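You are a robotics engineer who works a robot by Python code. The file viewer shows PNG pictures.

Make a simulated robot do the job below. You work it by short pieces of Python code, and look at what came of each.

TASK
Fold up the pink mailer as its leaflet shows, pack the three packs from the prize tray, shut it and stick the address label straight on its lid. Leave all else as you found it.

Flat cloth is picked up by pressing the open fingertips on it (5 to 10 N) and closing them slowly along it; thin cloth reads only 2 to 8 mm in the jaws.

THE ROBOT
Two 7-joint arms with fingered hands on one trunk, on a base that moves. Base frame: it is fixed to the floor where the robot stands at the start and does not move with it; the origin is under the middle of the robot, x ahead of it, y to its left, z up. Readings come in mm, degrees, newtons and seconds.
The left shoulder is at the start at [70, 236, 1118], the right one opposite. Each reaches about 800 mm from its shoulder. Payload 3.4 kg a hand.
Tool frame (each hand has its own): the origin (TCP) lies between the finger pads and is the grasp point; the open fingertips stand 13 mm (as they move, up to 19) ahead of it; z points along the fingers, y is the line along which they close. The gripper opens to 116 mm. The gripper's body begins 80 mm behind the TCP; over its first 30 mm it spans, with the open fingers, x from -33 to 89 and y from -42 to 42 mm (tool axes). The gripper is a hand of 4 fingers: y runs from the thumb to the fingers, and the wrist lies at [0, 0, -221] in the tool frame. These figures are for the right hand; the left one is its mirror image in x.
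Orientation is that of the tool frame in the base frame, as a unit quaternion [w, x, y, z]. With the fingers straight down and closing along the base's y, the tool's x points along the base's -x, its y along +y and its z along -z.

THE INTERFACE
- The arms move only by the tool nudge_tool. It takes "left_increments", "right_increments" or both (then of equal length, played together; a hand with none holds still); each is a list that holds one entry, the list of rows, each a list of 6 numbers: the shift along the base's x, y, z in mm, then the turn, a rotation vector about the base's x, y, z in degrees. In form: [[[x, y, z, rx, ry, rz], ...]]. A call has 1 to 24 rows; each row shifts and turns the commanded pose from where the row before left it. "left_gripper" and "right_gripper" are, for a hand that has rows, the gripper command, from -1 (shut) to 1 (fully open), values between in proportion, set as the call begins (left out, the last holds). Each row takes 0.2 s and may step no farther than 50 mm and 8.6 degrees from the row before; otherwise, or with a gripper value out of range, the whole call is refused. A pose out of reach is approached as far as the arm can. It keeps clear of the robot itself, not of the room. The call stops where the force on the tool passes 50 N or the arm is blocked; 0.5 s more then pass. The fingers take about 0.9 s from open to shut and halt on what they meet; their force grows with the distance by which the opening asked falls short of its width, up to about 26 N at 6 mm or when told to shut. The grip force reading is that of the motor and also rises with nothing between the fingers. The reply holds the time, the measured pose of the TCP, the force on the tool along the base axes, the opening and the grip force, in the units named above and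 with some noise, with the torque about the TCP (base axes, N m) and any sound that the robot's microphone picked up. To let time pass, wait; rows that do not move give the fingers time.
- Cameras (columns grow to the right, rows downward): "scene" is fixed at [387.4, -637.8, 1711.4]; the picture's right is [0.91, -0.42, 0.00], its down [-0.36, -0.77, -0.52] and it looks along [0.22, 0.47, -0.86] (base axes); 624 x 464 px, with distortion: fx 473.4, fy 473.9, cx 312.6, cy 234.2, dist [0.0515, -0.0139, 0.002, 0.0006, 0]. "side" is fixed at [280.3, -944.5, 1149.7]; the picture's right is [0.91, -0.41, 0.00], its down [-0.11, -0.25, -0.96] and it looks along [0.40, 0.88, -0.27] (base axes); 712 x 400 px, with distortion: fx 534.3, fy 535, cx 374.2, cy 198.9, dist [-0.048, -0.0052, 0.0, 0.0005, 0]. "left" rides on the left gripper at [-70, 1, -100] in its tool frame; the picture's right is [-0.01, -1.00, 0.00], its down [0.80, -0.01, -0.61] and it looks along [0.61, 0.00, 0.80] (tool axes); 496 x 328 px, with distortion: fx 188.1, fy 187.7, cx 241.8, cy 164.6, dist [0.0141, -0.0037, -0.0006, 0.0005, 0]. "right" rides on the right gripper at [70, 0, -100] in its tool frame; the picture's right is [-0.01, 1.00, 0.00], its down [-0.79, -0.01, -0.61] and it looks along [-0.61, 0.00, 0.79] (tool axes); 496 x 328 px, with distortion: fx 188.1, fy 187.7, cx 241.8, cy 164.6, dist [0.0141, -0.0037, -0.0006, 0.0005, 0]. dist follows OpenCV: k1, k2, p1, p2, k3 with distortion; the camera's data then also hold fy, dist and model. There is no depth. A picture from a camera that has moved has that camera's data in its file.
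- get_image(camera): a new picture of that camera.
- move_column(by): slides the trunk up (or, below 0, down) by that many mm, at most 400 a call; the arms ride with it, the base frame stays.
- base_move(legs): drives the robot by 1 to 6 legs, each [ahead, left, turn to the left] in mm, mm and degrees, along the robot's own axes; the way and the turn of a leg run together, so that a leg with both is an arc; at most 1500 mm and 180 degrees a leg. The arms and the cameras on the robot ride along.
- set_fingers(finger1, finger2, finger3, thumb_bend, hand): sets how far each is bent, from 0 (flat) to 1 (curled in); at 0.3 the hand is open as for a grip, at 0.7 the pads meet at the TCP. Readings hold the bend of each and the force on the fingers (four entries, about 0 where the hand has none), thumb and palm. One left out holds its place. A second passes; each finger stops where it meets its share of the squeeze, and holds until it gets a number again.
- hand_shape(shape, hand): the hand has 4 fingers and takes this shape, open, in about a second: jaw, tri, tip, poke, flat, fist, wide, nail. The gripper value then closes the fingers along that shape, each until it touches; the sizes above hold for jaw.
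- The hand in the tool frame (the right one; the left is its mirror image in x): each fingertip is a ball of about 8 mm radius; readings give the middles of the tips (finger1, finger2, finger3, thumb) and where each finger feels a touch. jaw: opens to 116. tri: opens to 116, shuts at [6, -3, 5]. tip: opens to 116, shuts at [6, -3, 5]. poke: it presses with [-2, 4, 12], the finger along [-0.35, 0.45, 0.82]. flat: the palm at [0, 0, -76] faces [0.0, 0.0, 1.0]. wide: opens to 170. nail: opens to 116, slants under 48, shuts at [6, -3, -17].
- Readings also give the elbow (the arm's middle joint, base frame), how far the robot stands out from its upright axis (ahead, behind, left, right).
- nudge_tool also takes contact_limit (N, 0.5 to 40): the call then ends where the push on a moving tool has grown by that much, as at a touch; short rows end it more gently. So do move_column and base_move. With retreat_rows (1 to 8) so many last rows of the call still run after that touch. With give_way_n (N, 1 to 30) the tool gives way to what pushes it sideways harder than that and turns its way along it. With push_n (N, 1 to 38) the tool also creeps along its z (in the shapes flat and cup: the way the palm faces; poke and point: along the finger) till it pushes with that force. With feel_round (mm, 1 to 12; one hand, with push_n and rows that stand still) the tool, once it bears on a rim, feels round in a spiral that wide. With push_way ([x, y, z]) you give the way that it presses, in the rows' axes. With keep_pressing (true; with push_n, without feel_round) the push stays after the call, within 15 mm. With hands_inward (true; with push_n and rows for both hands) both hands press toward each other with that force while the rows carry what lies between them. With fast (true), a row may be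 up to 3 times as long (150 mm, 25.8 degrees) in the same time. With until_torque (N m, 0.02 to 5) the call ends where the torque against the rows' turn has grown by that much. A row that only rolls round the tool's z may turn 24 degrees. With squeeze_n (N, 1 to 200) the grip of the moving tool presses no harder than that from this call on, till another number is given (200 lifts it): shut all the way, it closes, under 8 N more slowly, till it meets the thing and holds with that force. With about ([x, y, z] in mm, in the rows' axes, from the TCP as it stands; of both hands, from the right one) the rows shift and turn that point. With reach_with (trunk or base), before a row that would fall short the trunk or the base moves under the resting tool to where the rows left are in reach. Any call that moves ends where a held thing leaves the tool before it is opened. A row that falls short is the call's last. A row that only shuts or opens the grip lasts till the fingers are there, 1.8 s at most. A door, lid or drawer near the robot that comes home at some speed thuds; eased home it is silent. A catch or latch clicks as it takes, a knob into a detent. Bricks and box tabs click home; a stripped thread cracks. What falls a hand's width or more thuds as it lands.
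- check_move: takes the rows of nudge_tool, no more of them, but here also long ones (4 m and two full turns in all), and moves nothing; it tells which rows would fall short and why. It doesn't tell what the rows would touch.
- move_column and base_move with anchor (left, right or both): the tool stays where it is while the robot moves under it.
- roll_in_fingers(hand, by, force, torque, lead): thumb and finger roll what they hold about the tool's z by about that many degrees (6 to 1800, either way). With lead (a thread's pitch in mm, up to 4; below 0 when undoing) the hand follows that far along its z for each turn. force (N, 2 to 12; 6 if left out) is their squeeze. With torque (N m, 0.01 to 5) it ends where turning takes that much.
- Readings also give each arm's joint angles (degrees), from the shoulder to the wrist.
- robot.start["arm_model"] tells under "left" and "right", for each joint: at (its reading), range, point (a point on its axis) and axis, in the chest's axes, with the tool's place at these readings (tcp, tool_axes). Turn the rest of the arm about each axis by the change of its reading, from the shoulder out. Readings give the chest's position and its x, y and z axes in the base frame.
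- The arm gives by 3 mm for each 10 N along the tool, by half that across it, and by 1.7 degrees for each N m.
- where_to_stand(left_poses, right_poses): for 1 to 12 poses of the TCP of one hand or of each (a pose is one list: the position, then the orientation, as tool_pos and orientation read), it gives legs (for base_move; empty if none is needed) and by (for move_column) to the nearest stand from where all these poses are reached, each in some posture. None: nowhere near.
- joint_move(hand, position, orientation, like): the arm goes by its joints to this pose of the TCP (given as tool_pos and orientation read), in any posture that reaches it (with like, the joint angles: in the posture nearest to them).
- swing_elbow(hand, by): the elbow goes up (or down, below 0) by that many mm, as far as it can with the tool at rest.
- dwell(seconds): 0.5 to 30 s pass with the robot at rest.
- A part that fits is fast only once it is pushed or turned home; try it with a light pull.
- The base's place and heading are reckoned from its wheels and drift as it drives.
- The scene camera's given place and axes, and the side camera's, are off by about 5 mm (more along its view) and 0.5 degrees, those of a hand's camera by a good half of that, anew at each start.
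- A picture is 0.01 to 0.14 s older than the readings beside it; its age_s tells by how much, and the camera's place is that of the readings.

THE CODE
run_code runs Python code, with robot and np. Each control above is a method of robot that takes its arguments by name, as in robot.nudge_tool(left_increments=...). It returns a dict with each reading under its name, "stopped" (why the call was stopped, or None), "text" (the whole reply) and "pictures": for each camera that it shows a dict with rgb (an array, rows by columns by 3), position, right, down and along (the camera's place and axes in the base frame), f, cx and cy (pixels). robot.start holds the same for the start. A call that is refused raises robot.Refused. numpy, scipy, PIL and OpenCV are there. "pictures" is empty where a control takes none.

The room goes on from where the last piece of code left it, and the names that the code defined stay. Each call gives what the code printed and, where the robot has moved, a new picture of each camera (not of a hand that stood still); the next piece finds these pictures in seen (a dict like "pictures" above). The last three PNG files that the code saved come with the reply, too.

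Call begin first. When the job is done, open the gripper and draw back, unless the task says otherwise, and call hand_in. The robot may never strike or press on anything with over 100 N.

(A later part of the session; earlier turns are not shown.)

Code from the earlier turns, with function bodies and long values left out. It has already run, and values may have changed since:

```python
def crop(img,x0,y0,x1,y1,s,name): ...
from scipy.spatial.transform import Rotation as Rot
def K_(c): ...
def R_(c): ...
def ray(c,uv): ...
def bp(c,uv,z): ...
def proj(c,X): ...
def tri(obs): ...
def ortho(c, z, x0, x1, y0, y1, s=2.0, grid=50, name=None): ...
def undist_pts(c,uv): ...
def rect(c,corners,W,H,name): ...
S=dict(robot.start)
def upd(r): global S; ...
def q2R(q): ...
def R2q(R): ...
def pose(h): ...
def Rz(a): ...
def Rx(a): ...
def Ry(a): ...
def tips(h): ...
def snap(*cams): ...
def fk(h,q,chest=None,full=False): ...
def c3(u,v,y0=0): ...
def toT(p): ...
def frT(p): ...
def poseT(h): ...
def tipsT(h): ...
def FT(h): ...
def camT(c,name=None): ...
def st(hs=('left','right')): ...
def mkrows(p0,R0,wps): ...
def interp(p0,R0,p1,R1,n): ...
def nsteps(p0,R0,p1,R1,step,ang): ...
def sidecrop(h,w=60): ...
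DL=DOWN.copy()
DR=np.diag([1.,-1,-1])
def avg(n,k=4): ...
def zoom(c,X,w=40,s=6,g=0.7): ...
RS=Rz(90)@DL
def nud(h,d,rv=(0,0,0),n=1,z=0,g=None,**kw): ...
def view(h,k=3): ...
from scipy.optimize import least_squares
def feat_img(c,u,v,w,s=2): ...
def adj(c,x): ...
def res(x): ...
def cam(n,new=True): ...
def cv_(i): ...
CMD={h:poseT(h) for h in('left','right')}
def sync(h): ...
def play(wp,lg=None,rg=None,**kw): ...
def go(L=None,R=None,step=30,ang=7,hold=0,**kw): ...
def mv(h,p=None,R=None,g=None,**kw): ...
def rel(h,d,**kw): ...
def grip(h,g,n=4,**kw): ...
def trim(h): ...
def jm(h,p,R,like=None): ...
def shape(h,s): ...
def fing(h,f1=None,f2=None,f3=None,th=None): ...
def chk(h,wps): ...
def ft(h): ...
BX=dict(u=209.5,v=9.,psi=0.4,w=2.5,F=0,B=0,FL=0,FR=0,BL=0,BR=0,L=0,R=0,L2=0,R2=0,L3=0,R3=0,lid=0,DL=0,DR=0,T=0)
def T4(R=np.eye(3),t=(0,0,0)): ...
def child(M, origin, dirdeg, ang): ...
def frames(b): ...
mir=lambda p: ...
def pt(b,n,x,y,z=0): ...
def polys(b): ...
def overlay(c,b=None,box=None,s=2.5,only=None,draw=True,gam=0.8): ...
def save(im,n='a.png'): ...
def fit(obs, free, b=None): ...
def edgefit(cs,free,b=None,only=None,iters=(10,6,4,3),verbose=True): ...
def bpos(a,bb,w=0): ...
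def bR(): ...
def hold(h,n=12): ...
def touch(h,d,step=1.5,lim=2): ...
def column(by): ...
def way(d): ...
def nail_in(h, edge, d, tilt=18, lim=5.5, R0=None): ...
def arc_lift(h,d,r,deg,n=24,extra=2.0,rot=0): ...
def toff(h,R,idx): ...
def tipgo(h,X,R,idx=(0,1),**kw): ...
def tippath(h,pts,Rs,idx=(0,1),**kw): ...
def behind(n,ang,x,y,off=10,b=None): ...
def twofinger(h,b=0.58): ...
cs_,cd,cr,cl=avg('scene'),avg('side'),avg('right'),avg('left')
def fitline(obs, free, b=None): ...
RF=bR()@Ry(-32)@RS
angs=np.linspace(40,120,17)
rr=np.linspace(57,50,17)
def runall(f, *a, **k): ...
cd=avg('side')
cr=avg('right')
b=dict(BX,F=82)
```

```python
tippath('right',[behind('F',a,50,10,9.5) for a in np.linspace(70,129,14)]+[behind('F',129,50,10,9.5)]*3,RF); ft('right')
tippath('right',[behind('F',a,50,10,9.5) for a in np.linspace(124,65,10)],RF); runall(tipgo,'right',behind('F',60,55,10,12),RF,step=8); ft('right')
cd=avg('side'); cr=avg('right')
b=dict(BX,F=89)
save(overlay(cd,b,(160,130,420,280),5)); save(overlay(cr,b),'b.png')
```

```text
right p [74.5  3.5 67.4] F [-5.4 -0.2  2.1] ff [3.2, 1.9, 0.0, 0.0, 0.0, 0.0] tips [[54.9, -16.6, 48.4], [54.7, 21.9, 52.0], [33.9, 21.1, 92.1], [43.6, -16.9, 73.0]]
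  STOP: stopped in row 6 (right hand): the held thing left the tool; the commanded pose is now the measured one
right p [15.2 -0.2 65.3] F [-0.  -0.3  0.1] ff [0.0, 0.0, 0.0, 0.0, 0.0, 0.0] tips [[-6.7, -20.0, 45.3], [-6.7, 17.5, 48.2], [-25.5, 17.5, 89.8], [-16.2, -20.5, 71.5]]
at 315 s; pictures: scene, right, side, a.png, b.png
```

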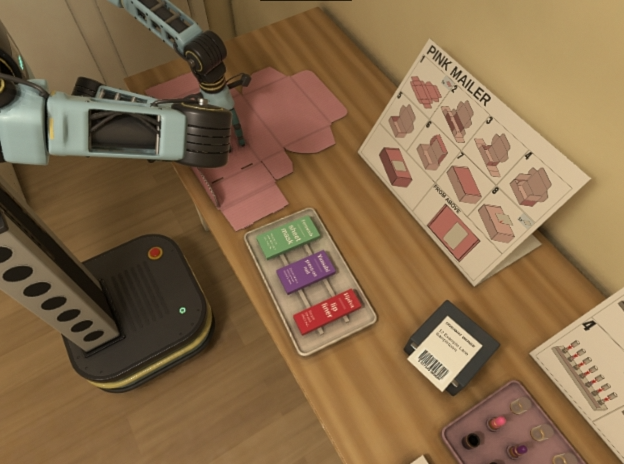

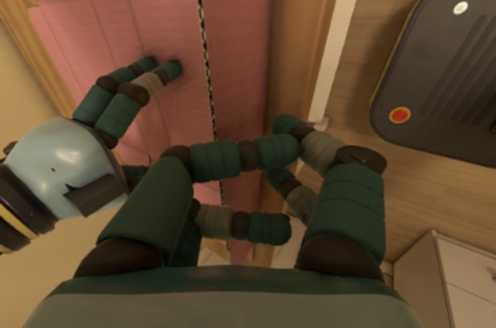

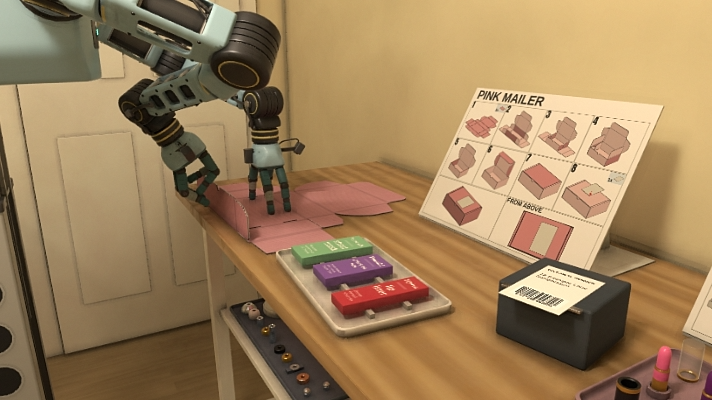

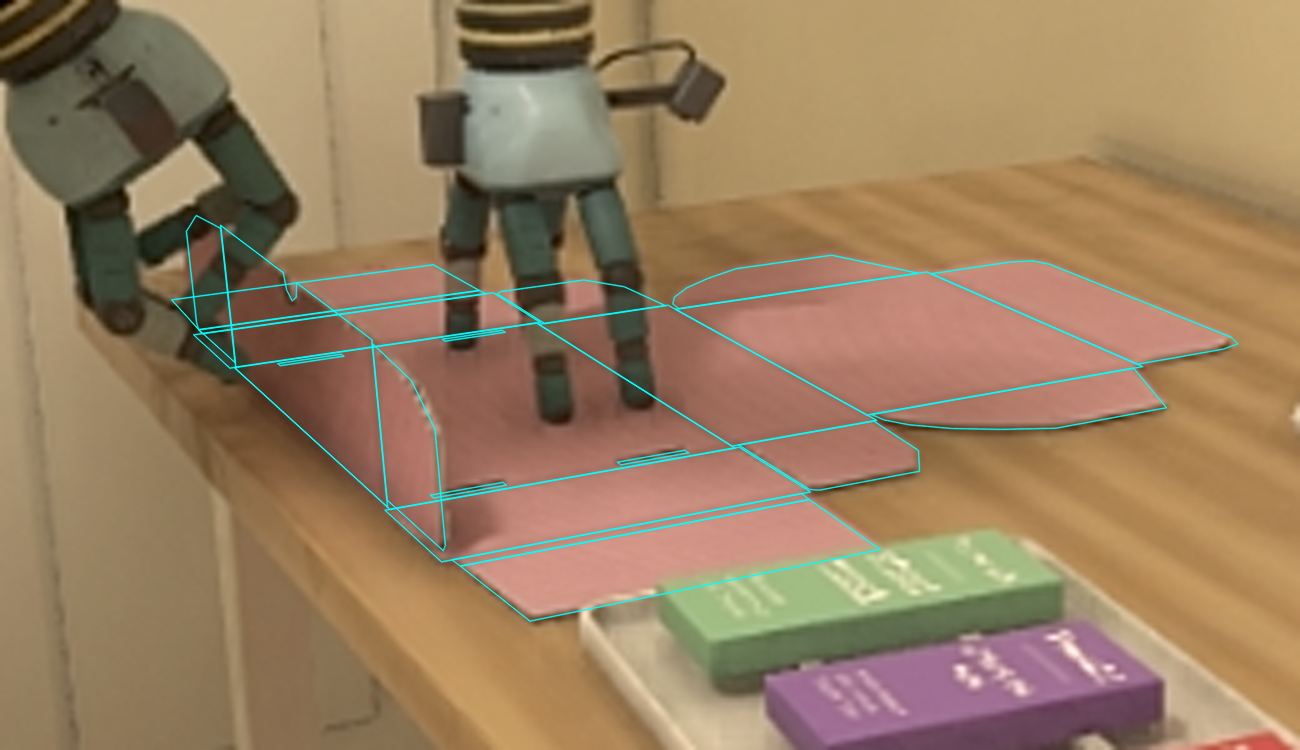

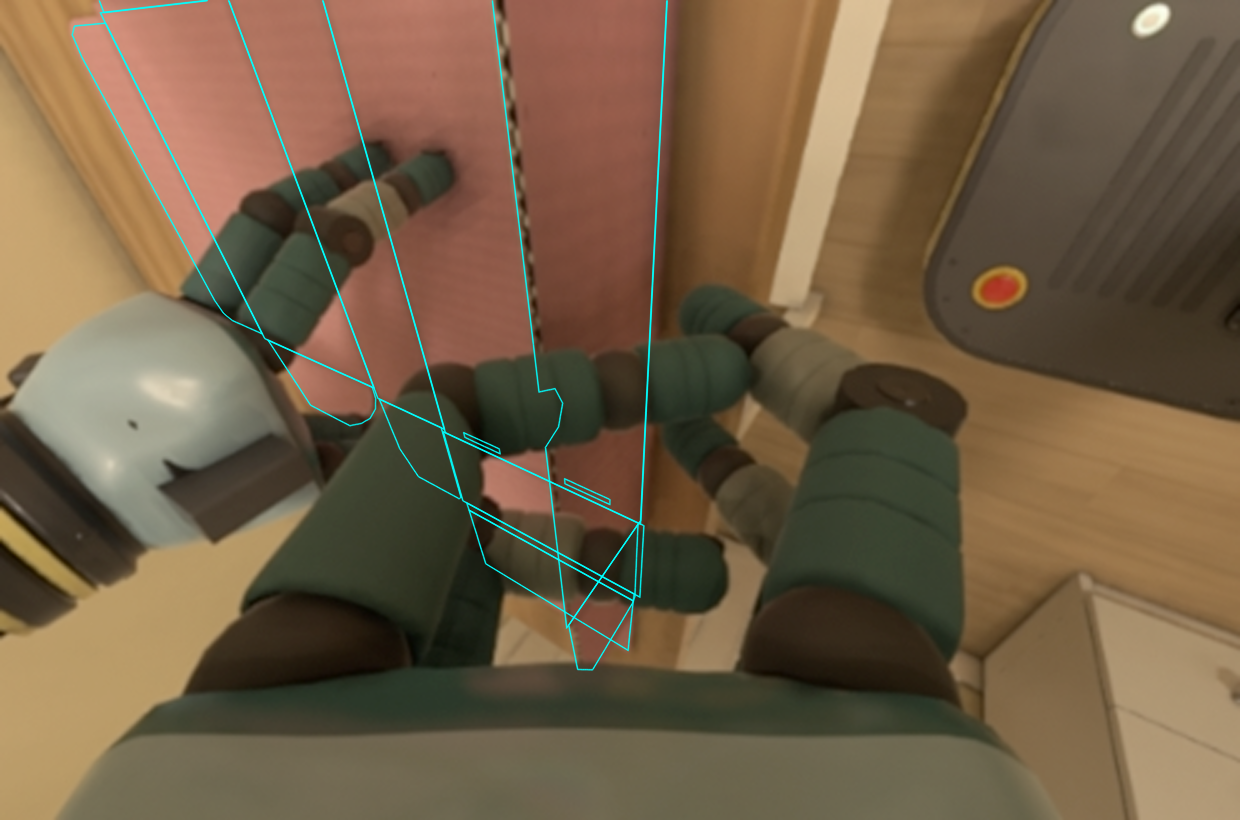

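```python
BX['F']=89
def frame_zy(z,y):
    z=np.array(z,float);z/=np.linalg.norm(z);y=np.array(y,float);y=y-z*(y@z);y/=np.linalg.norm(y);return np.c_[np.cross(y,z),y,z]
def lidpose(B,s=62,yy=-100,flex=None,gap=9.5,ytip=23):
    fl=min(B,39)/39*17 if flex is None else flex
    b=dict(BX,B=B,lid=fl); n=frames(b)['lid'][:3,2]
    t=np.clip(B/40,0,1); z=bR()@((1-t)*np.array([0.28,0.66,-0.70])+t*np.array([0.25,0.8,-0.55]))
    R=frame_zy(z,-n); X=pt(b,'lid',s,yy,-gap)
    return X-R@[0,ytip,5],R
sync('right')
rel('right',(0,0,50),step=10)
mv('right',(80,-90,160),Ry(-10)@RS)
shape('right','jaw')
p0,R0=lidpose(0); p0[2]=30
mv('right',(210,-230,150),Rz(-30)@Rx(20)@DR,g=-0.47)
column(-80); st()
print(chk('right',[(p0+[-10,-90,40],R0),(p0+[-10,-90,0],R0),(p0,R0)]+[lidpose(B) for B in (10,25,40,55,70,85,100,115,130)]))
```

```text
chest w [-291.6   30.6  376. ]
left p [145.7  36.6  13.7] z [0.01, 0.0, -1.0] y [-0.0, 1.0, 0.0] F [-0.1  0.7 22.6] w 115.2 ff [4.7, 7.7, 6.7, 0.0, 3.3, 0.0] 
   q [65.9, 16.6, -86.5, 88.4, -113.4, 85.8, -17.8] elb [ 26.3 316.8 269.7]
right p [ 209.7 -229.9  151.8] z [0.18, 0.3, -0.94] y [-0.47, -0.81, -0.35] F [-0.1  0.7  0.2] w 30.4 ff [0.1, 0.0, 0.1, 0.1, 0.1, 0.0] 
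   q [94.4, 68.0, -98.3, 103.8, -80.7, 67.0, -26.4] elb [ -91.6 -445.3  380.9]
right hand would fall short: row 11, 12 (row 11: joint 7 at its end (1 is at the shoulder); short by 28.0 mm and 10.0 degrees; another posture of the arm reaches the last pose; with reach_with the robot looks for a place from which the rows are in reach)
right fingertips at the last pose, as now bent (base frame): [[479.0, 92.0, 903.0], [508.0, 75.0, 886.0], [480.0, 58.0, 854.0], [450.0, 75.0, 871.0]]
at 324 s; pictures: scene, right, side
```

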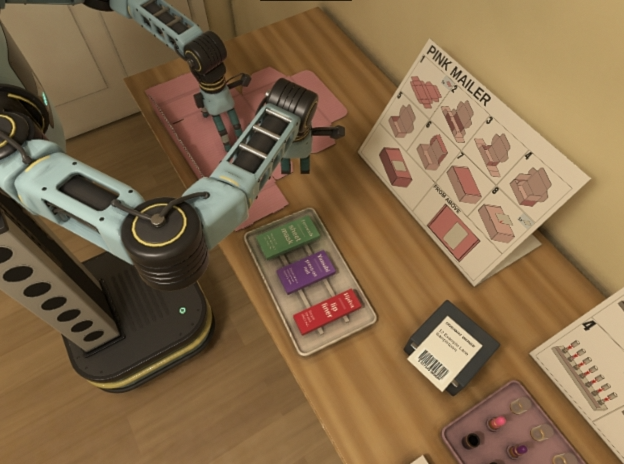

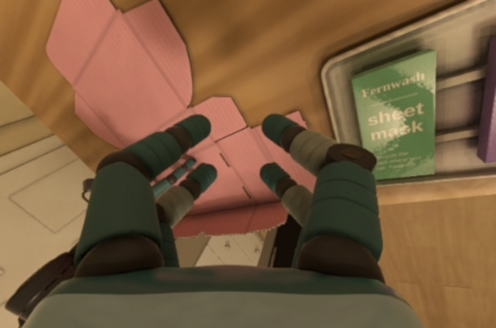

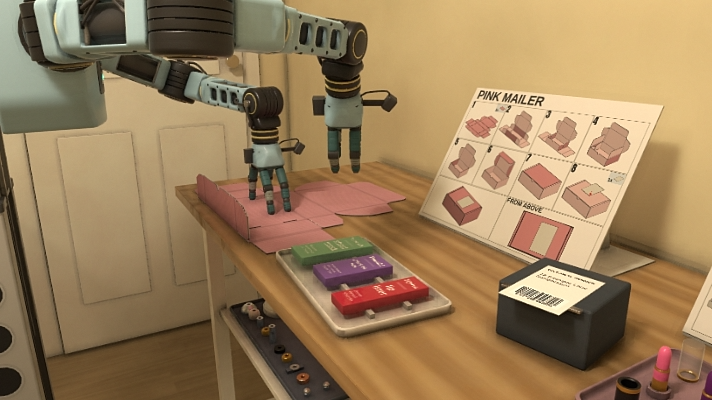

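```python
sync('left'); runall(mv,'left',CMD['left'][0]+[0,0,100])
RP=bR()@RS
pw=pt(BX,'F',48,35,-1)
print(pw,chk('left',[(pw+[0,0,60],RP),(pw,RP),(pw+[0,0,60],Rx(-9)@RP)]))
mv('left',pw+[0,0,65],RP,g=-0.3); trim('left'); mv('left',pw+[0,0,3],RP,step=10,hold=1); ft('left')
cl=cam('left'); save(overlay(cl))
```

```text
off by left [  0.9   1.9 -10. ]
[ 31.  -22.6  50.5] every row is in reach
left fingertips at the last pose, as now bent (base frame): [[360.0, 152.0, 893.0], [365.0, 114.0, 899.0], [496.0, 131.0, 898.0], [491.0, 168.0, 892.0]]
  off by left [ -0.2   1.5 -10.9]
trim left [ -0.3   1.6 -11. ] [-0.  -0.2 -0.2]
left p [ 30.7 -24.2  53. ] F [ 0.6 -0.5  0.5] ff [0.1, 0.0, 0.0, 0.1, 0.0, 0.1] tips [[1.3, -6.3, 47.3], [3.9, -44.1, 47.8], [60.0, -41.6, 48.9], [57.8, -3.9, 48.2]]
at 330 s; pictures: scene, left, side, a.png
```

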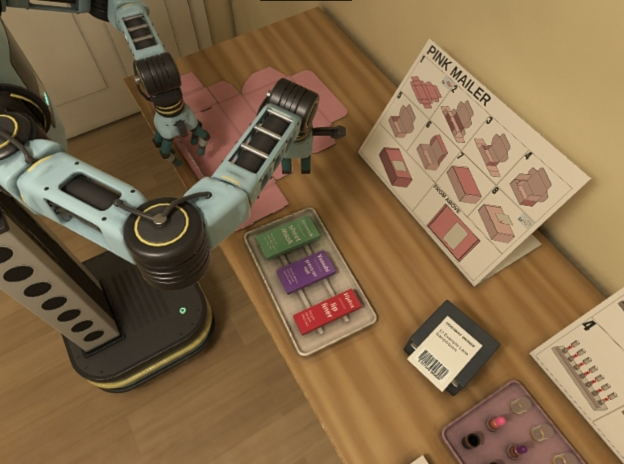

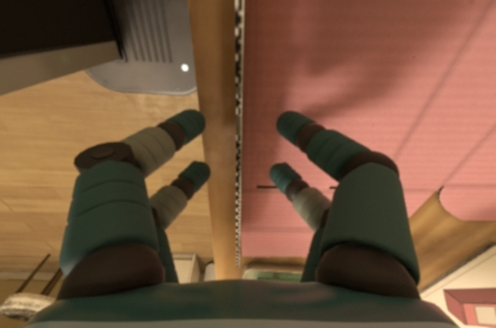

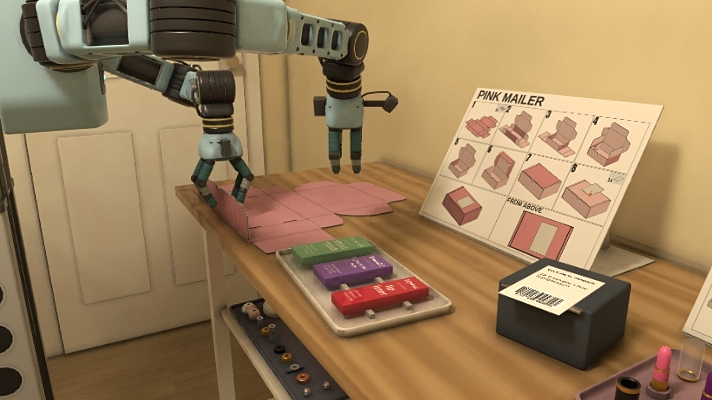

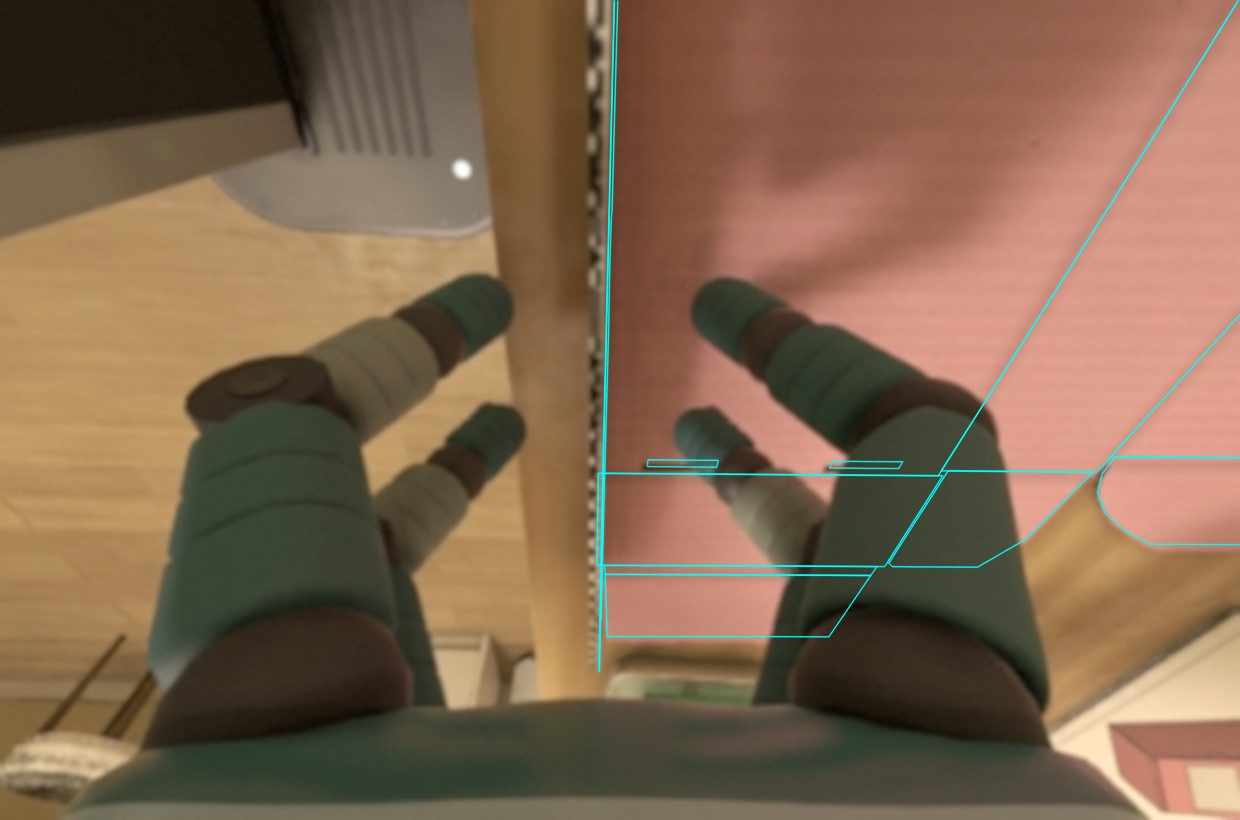

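```python
grip('left',-1,6,squeeze_n=14); ft('left'); print(S['left_gripper_width'],S['left_grasp_force'])
pG,RG=CMD['left']
A0=pt(BX,'base',68,255,-2.5); A1=pt(BX,'base',258,163,-2.5)
def rot_about(p,R,A0,A1,deg):
    ax=(A1-A0)/np.linalg.norm(A1-A0); Q=Rot.from_rotvec(ax*np.radians(deg)).as_matrix(); return A0+Q@(p-A0),Q@R
print(rot_about(pG,RG,A0,A1,-11)[0])
play({'left':[rot_about(pG,RG,A0,A1,-a) for a in np.linspace(0.5,11,14)]}); ft('left'); print(S['left_torque'])
cd=avg('side'); save(overlay(cd,BX,(160,100,450,280),4.5,draw=False))
```

```text
left p [ 30.7 -24.1  52.8] F [ 0.1  0.1 -0.6] ff [13.3, 13.2, 12.2, 0.1, 14.2, 0.1] tips [[23.6, -5.6, 48.1], [25.3, -43.5, 47.9], [39.4, -43.2, 48.6], [37.1, -4.7, 48.6]]
0.0 14.2
[ 37.5  -7.8 114.2]
left p [ 38.3  -7.7 115.7] F [-0.2 -0.5 -0.8] ff [14.0, 13.0, 12.8, 0.1, 14.3, 0.1] tips [[30.8, 9.7, 108.4], [32.6, -27.7, 114.8], [46.7, -27.5, 114.2], [44.2, 10.5, 107.6]]
[0.06, 0.0, 0.02]
at 336 s; pictures: scene, left, side, a.png
```

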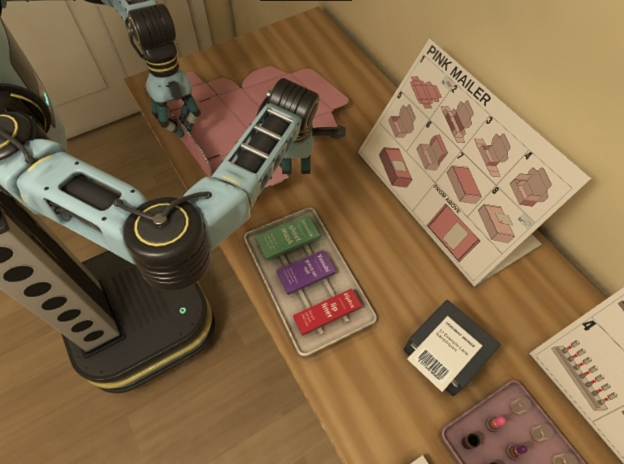

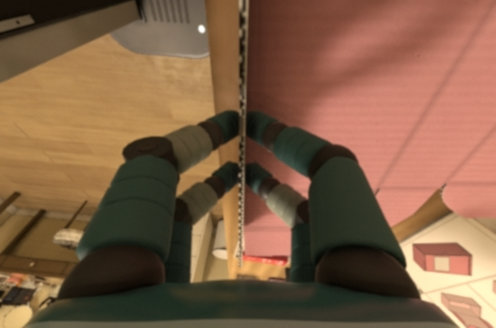

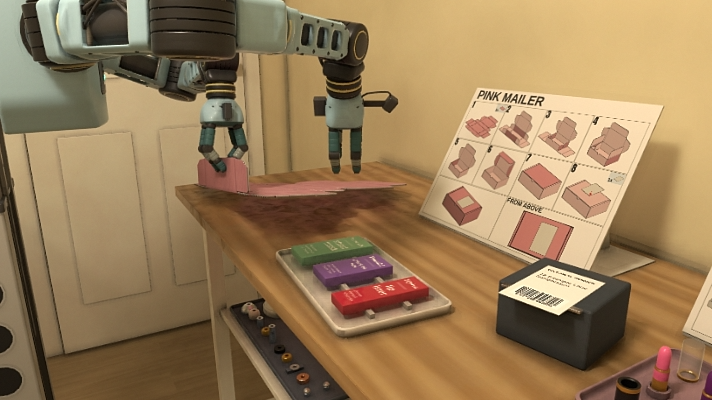

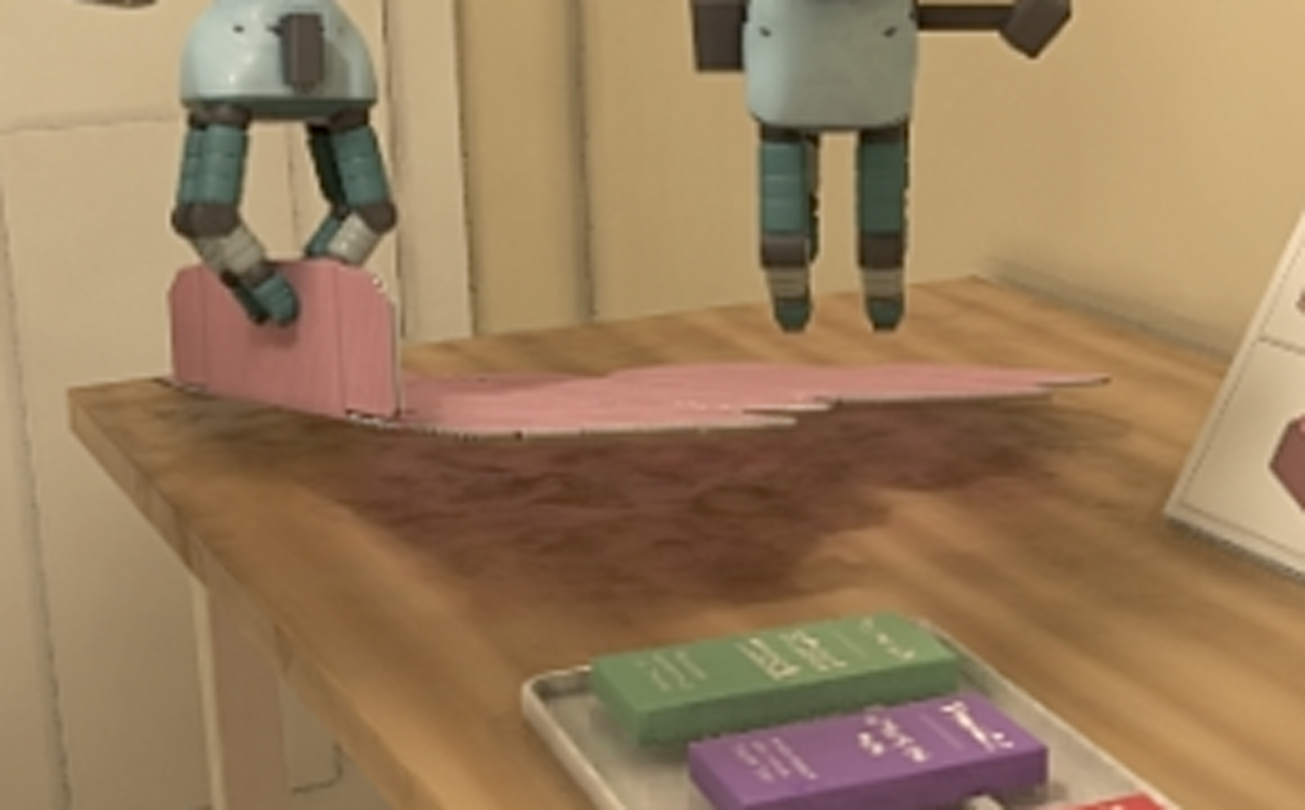

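```python
X=rot_about(pt(BX,'DR',59,116),np.eye(3),A0,A1,-11)[0]; print(X,proj(cd,X),proj(cd,X-[0,0,10]))
X=rot_about(pt(BX,'R3',65,68),np.eye(3),A0,A1,-11)[0]; print(X,proj(cd,X))
X=rot_about(pt(BX,'BR',70,50),np.eye(3),A0,A1,-11)[0]; print(X,proj(cd,X))
fing('right',0.6,0.6,0.3,0.3); upd(robot.dwell(seconds=0.5)); print(S['right_fingertips'])
p0,R0=lidpose(0,s=66); Xin=p0+R0@[0,23,5]; Xin[2]=20; print(Xin)
tipgo('right',Xin+[0,-110,110],R0); trim('right'); tipgo('right',Xin+[0,-105,0],R0,step=15,hold=1); ft('right')
save(overlay(avg('side'),BX,(160,100,500,280),4,draw=False))
```

```text
[ 369.9 -134.4   58.4] [392.7 185.5] [392.6 190. ]
[ 184.6 -230.4   90.1] [334.2 192.7]
[ 237.2 -157.3   73. ] [342.2 189.2]
[[18.7, 22.0, 5.3], [-19.3, 22.1, 5.0], [-18.8, -65.9, 5.2], [19.3, -66.1, 5.1]]
[315.7 -78.8  20. ]
trim right [ 0.7 -0.4 -1.6] [ 0.1  0.  -0.1]
right p [ 316.3 -171.6   38.8] F [-0.3  0.2 -0.5] ff [0.0, 0.0, 0.0, 0.0, 0.1, 0.0] tips [[329.5, -189.2, 19.3], [294.0, -175.6, 19.5], [316.9, -118.5, 82.4], [352.4, -132.2, 82.5]]
at 344 s; pictures: scene, right, side, a.png
```

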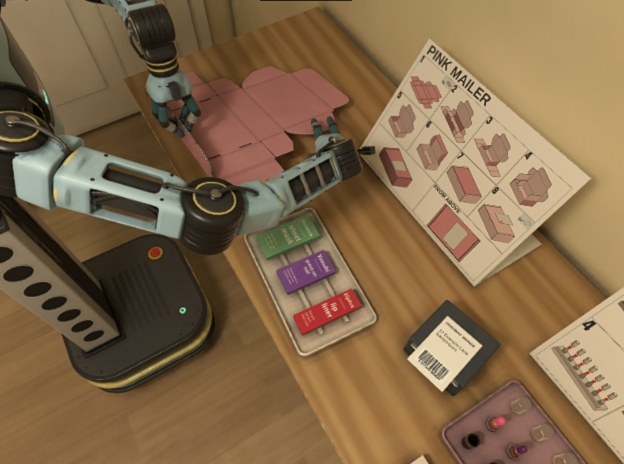

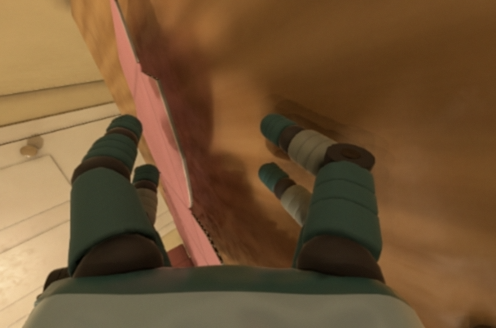

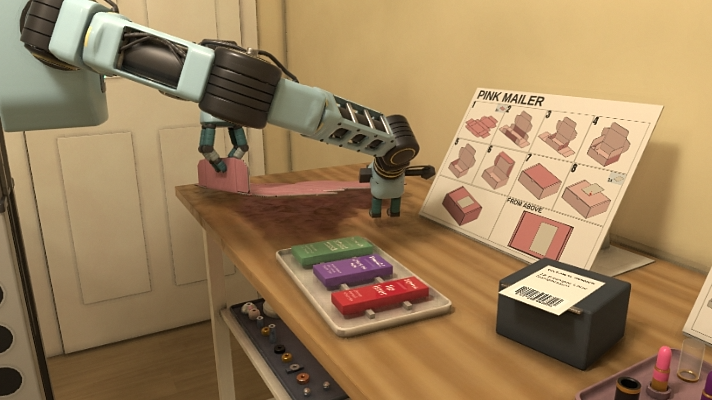

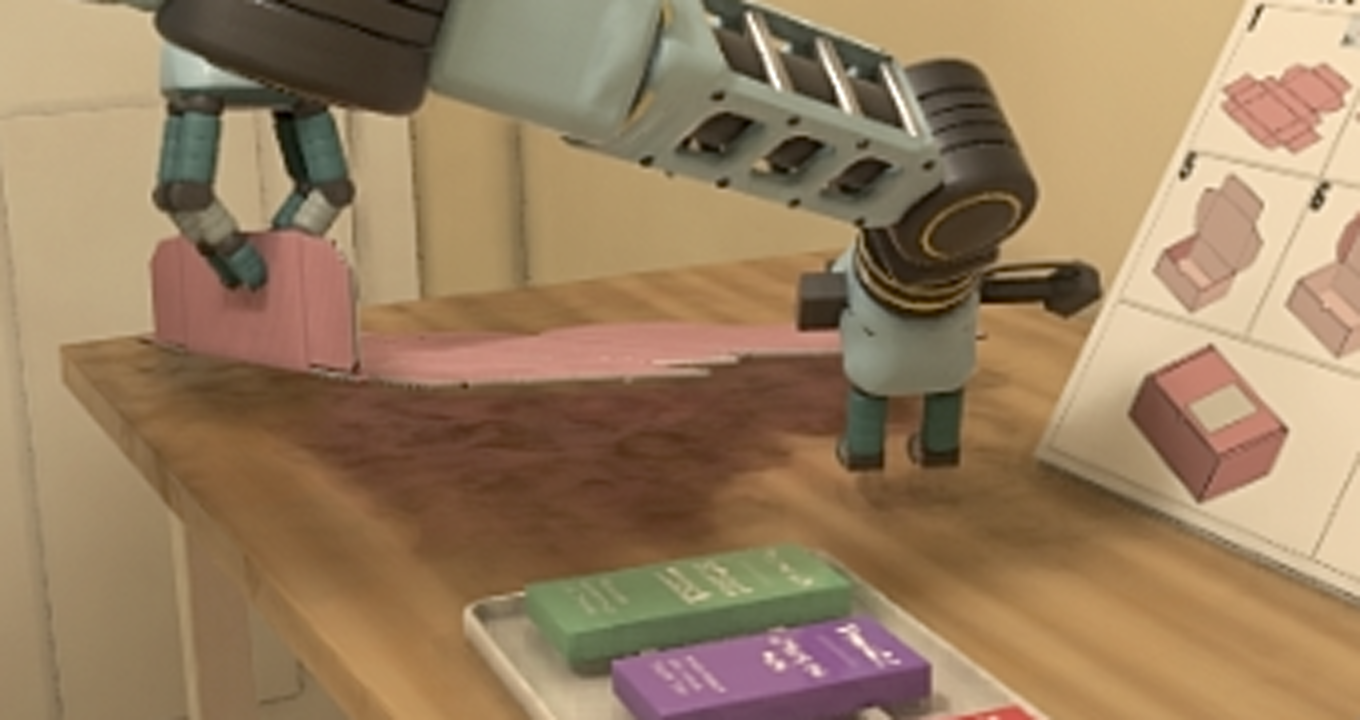

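```python
tipgo('right',Xin,R0,step=8,contact_limit=3); ft('right')
play({'left':[rot_about(pG,RG,A0,A1,-a) for a in np.linspace(10.5,0.3,14)]}); ft('left'); ft('right')
save(overlay(avg('side'),BX,(160,100,500,280),4))
```

```text
right p [318.4 -67.6  38.2] F [-0.2 -1.2 -1.3] ff [0.3, 0.0, 0.0, 0.1, 0.0, 0.0] tips [[331.7, -85.2, 18.8], [296.1, -71.8, 18.9], [318.7, -14.4, 81.6], [354.3, -28.1, 81.9]]
left p [ 31.9 -23.6  56.2] F [0.  1.1 0. ] ff [15.3, 11.9, 16.7, 0.1, 10.9, 0.0] tips [[23.9, -5.1, 50.8], [27.5, -43.0, 51.9], [40.5, -42.8, 52.2], [38.2, -4.3, 51.7]]
right p [318.3 -67.6  38.3] F [-0.9 -0.9  0.6] ff [0.5, 0.6, 0.1, 0.0, 0.0, 0.0] tips [[331.5, -85.8, 18.8], [296.0, -71.7, 19.0], [318.7, -14.4, 81.7], [354.3, -28.1, 82.0]]
at 352 s; pictures: scene, right, left, side, a.png
```

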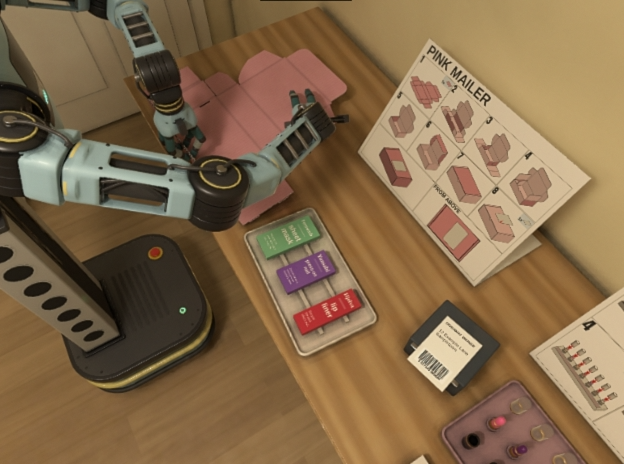

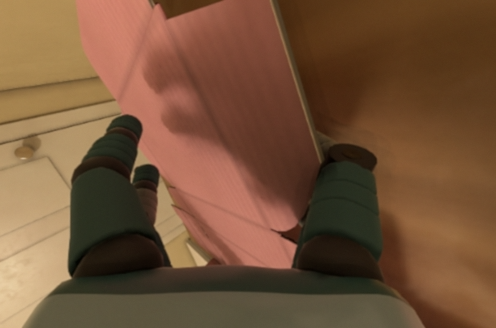

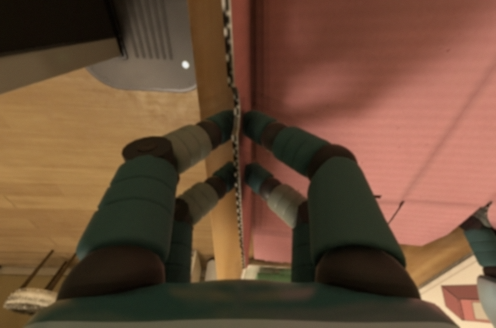

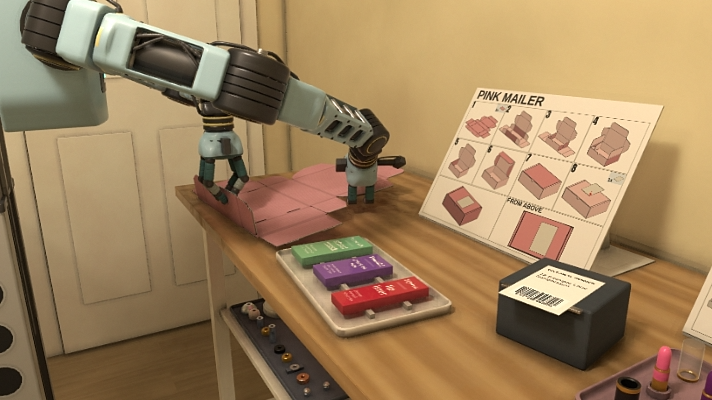

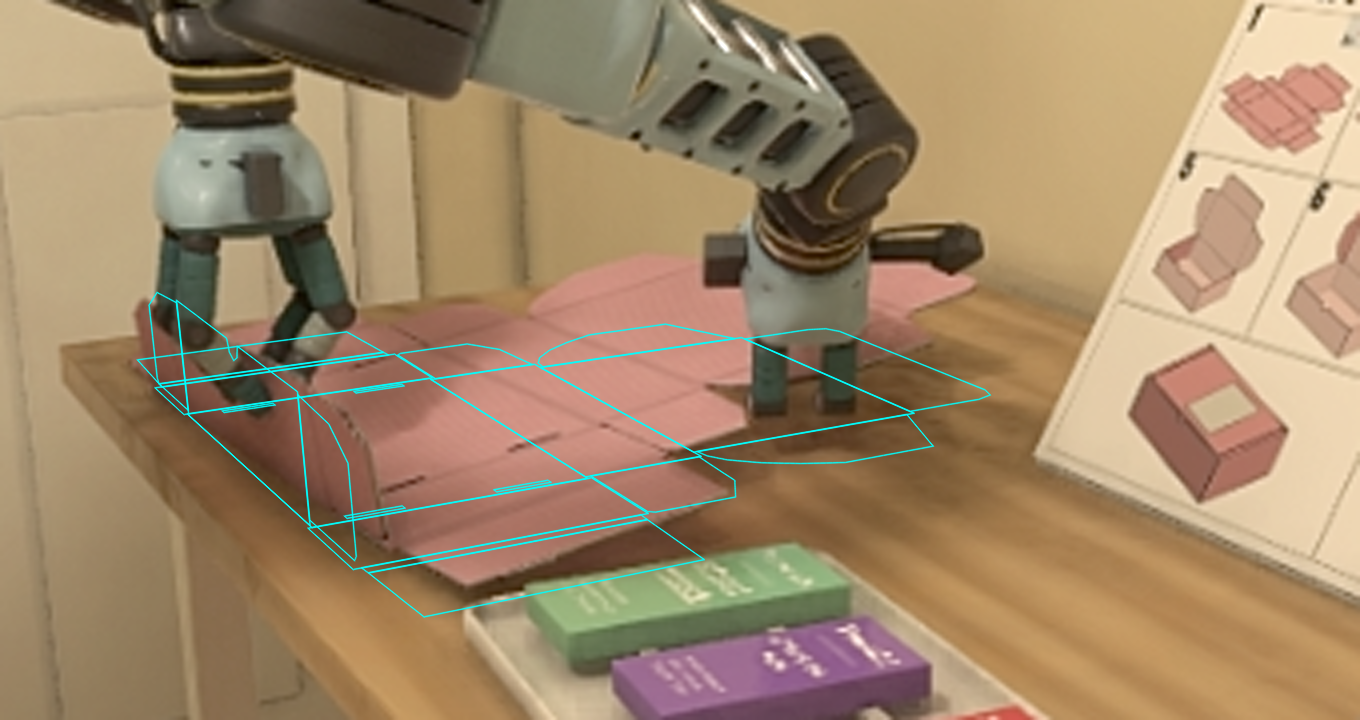

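```python
grip('left',-0.2,5,squeeze_n=200); runall(mv,'left',CMD['left'][0]+[0,0,70],step=12)
cs_,cd=avg('scene'),avg('side')
RH=Rz(180)@DL
print(chk('left',[(bpos(-30,25,125),RS),(bpos(-30,25,125),Rz(45)@RS),(bpos(-30,25,125),RH),(bpos(-30,25,15),RH)]))
mv('left',bpos(-30,25,125),Rz(45)@RS); mv('left',bpos(-30,25,125),Rz(4)@RH,g=1); trim('left'); st('left')
cl=avg('left'); save(overlay(cl,dict(BX,psi=5)))
```

```text
STOP: stopped in row 1 (right hand): the held thing left the tool; the commanded pose is now the measured one
every row is in reach
left fingertips at the last pose, as now bent (base frame): [[449.0, 174.0, 810.0], [487.0, 178.0, 811.0], [481.0, 239.0, 812.0], [444.0, 236.0, 811.0]]
trim left [-0.1  0.9  0.1] [ 0.3 -0.2  0.3]
left p [ 74.3  39.7 125.1] z [0.0, 0.01, -1.0] y [0.07, -1.0, -0.01] F [-0.7 -0.   0.3] w 115.9 ff [0.0, 0.0, 0.0, 0.0, 0.1, 0.0] 
   q [130.1, 3.9, -131.4, 111.9, -55.8, 47.4, 173.2] elb [  2.2 263.4 541.3]
at 361 s; pictures: scene, left, side, a.png
```

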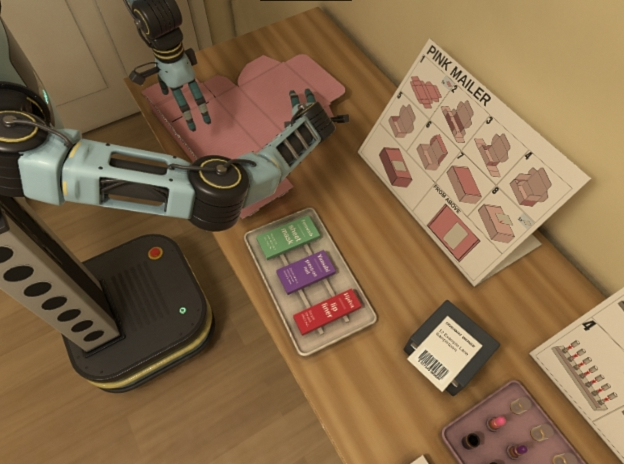

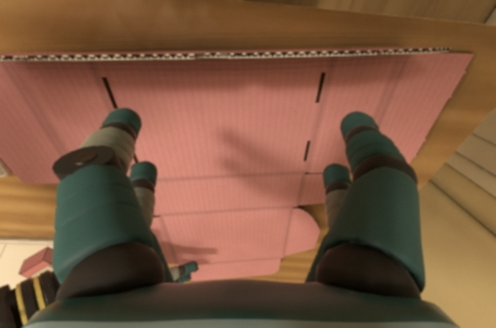

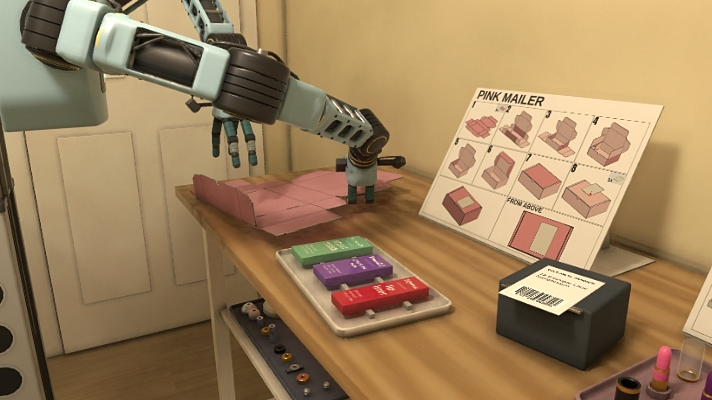

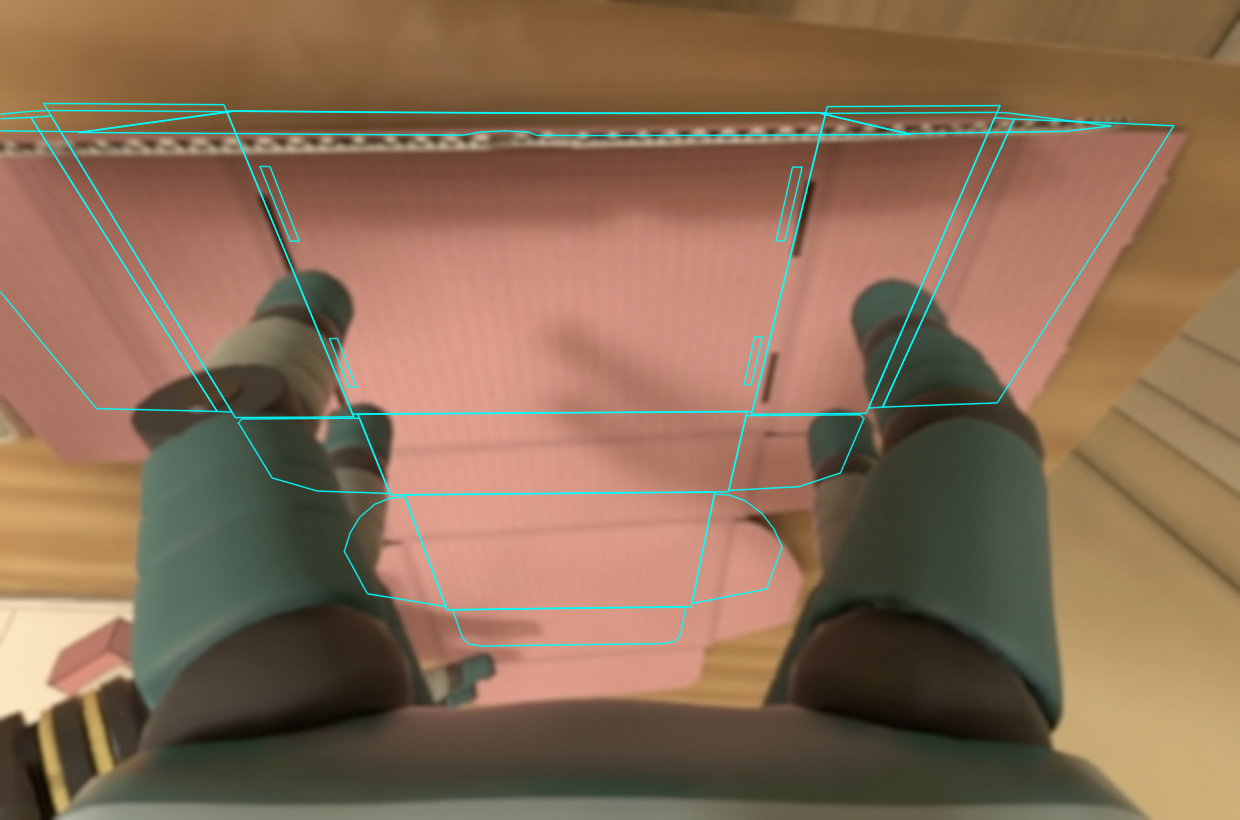

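```python
sync('right')
mv('left',(80,35,45),RH,step=15); mv('left',(80,35,19),RH,step=3,contact_limit=8); ft('left'); hold('left',20); ft('right')
cs_,cd,cl=avg('scene'),avg('side'),avg('left')
b=edgefit([cs_,cd],['u','v','psi'],dict(BX,u=108,psi=5),only=['R3','L3','L','R'])
b=edgefit([cs_,cd],['B','lid'],dict(b,B=12,lid=3),only=['lid','T','DL','BL','BR'])
save(overlay(cl,b)); save(overlay(cd,b,(160,100,500,280),4),'b.png'); save(overlay(cs_,b,(130,30,400,260),4),'c.png')
```

```text
left p [79.2 34.3 21.1] F [ 0.6 -1.4  3.3] ff [0.1, 1.1, 2.3, 0.1, 0.1, 0.0] tips [[60.1, -32.2, 16.4], [97.4, -32.4, 15.8], [98.4, 101.9, 17.7], [60.9, 100.5, 16.4]]
left p [81.  35.3 14.4] F [ 0.3  0.2 12.8] ff [3.1, 3.9, 3.4, 0.1, 2.8, 0.1] tips [[61.8, -31.2, 9.7], [98.9, -31.4, 10.9], [100.1, 102.9, 11.0], [64.0, 103.2, 10.5]]
right p [317.3 -66.7  38.2] F [-1.1  0.3 -2.9] ff [0.0, 2.9, 0.1, 0.0, 0.0, 0.0] tips [[330.6, -84.8, 18.6], [293.7, -76.1, 11.5], [317.5, -13.6, 81.8], [353.1, -27.3, 82.2]]
edgefit 88 {'u': 112.4, 'v': 20.9, 'psi': 6.2} med 0.39
edgefit 138 {'B': 16.1, 'lid': -3.3} med 0.34
at 368 s; pictures: scene, left, side, a.png, b.png, c.png
```

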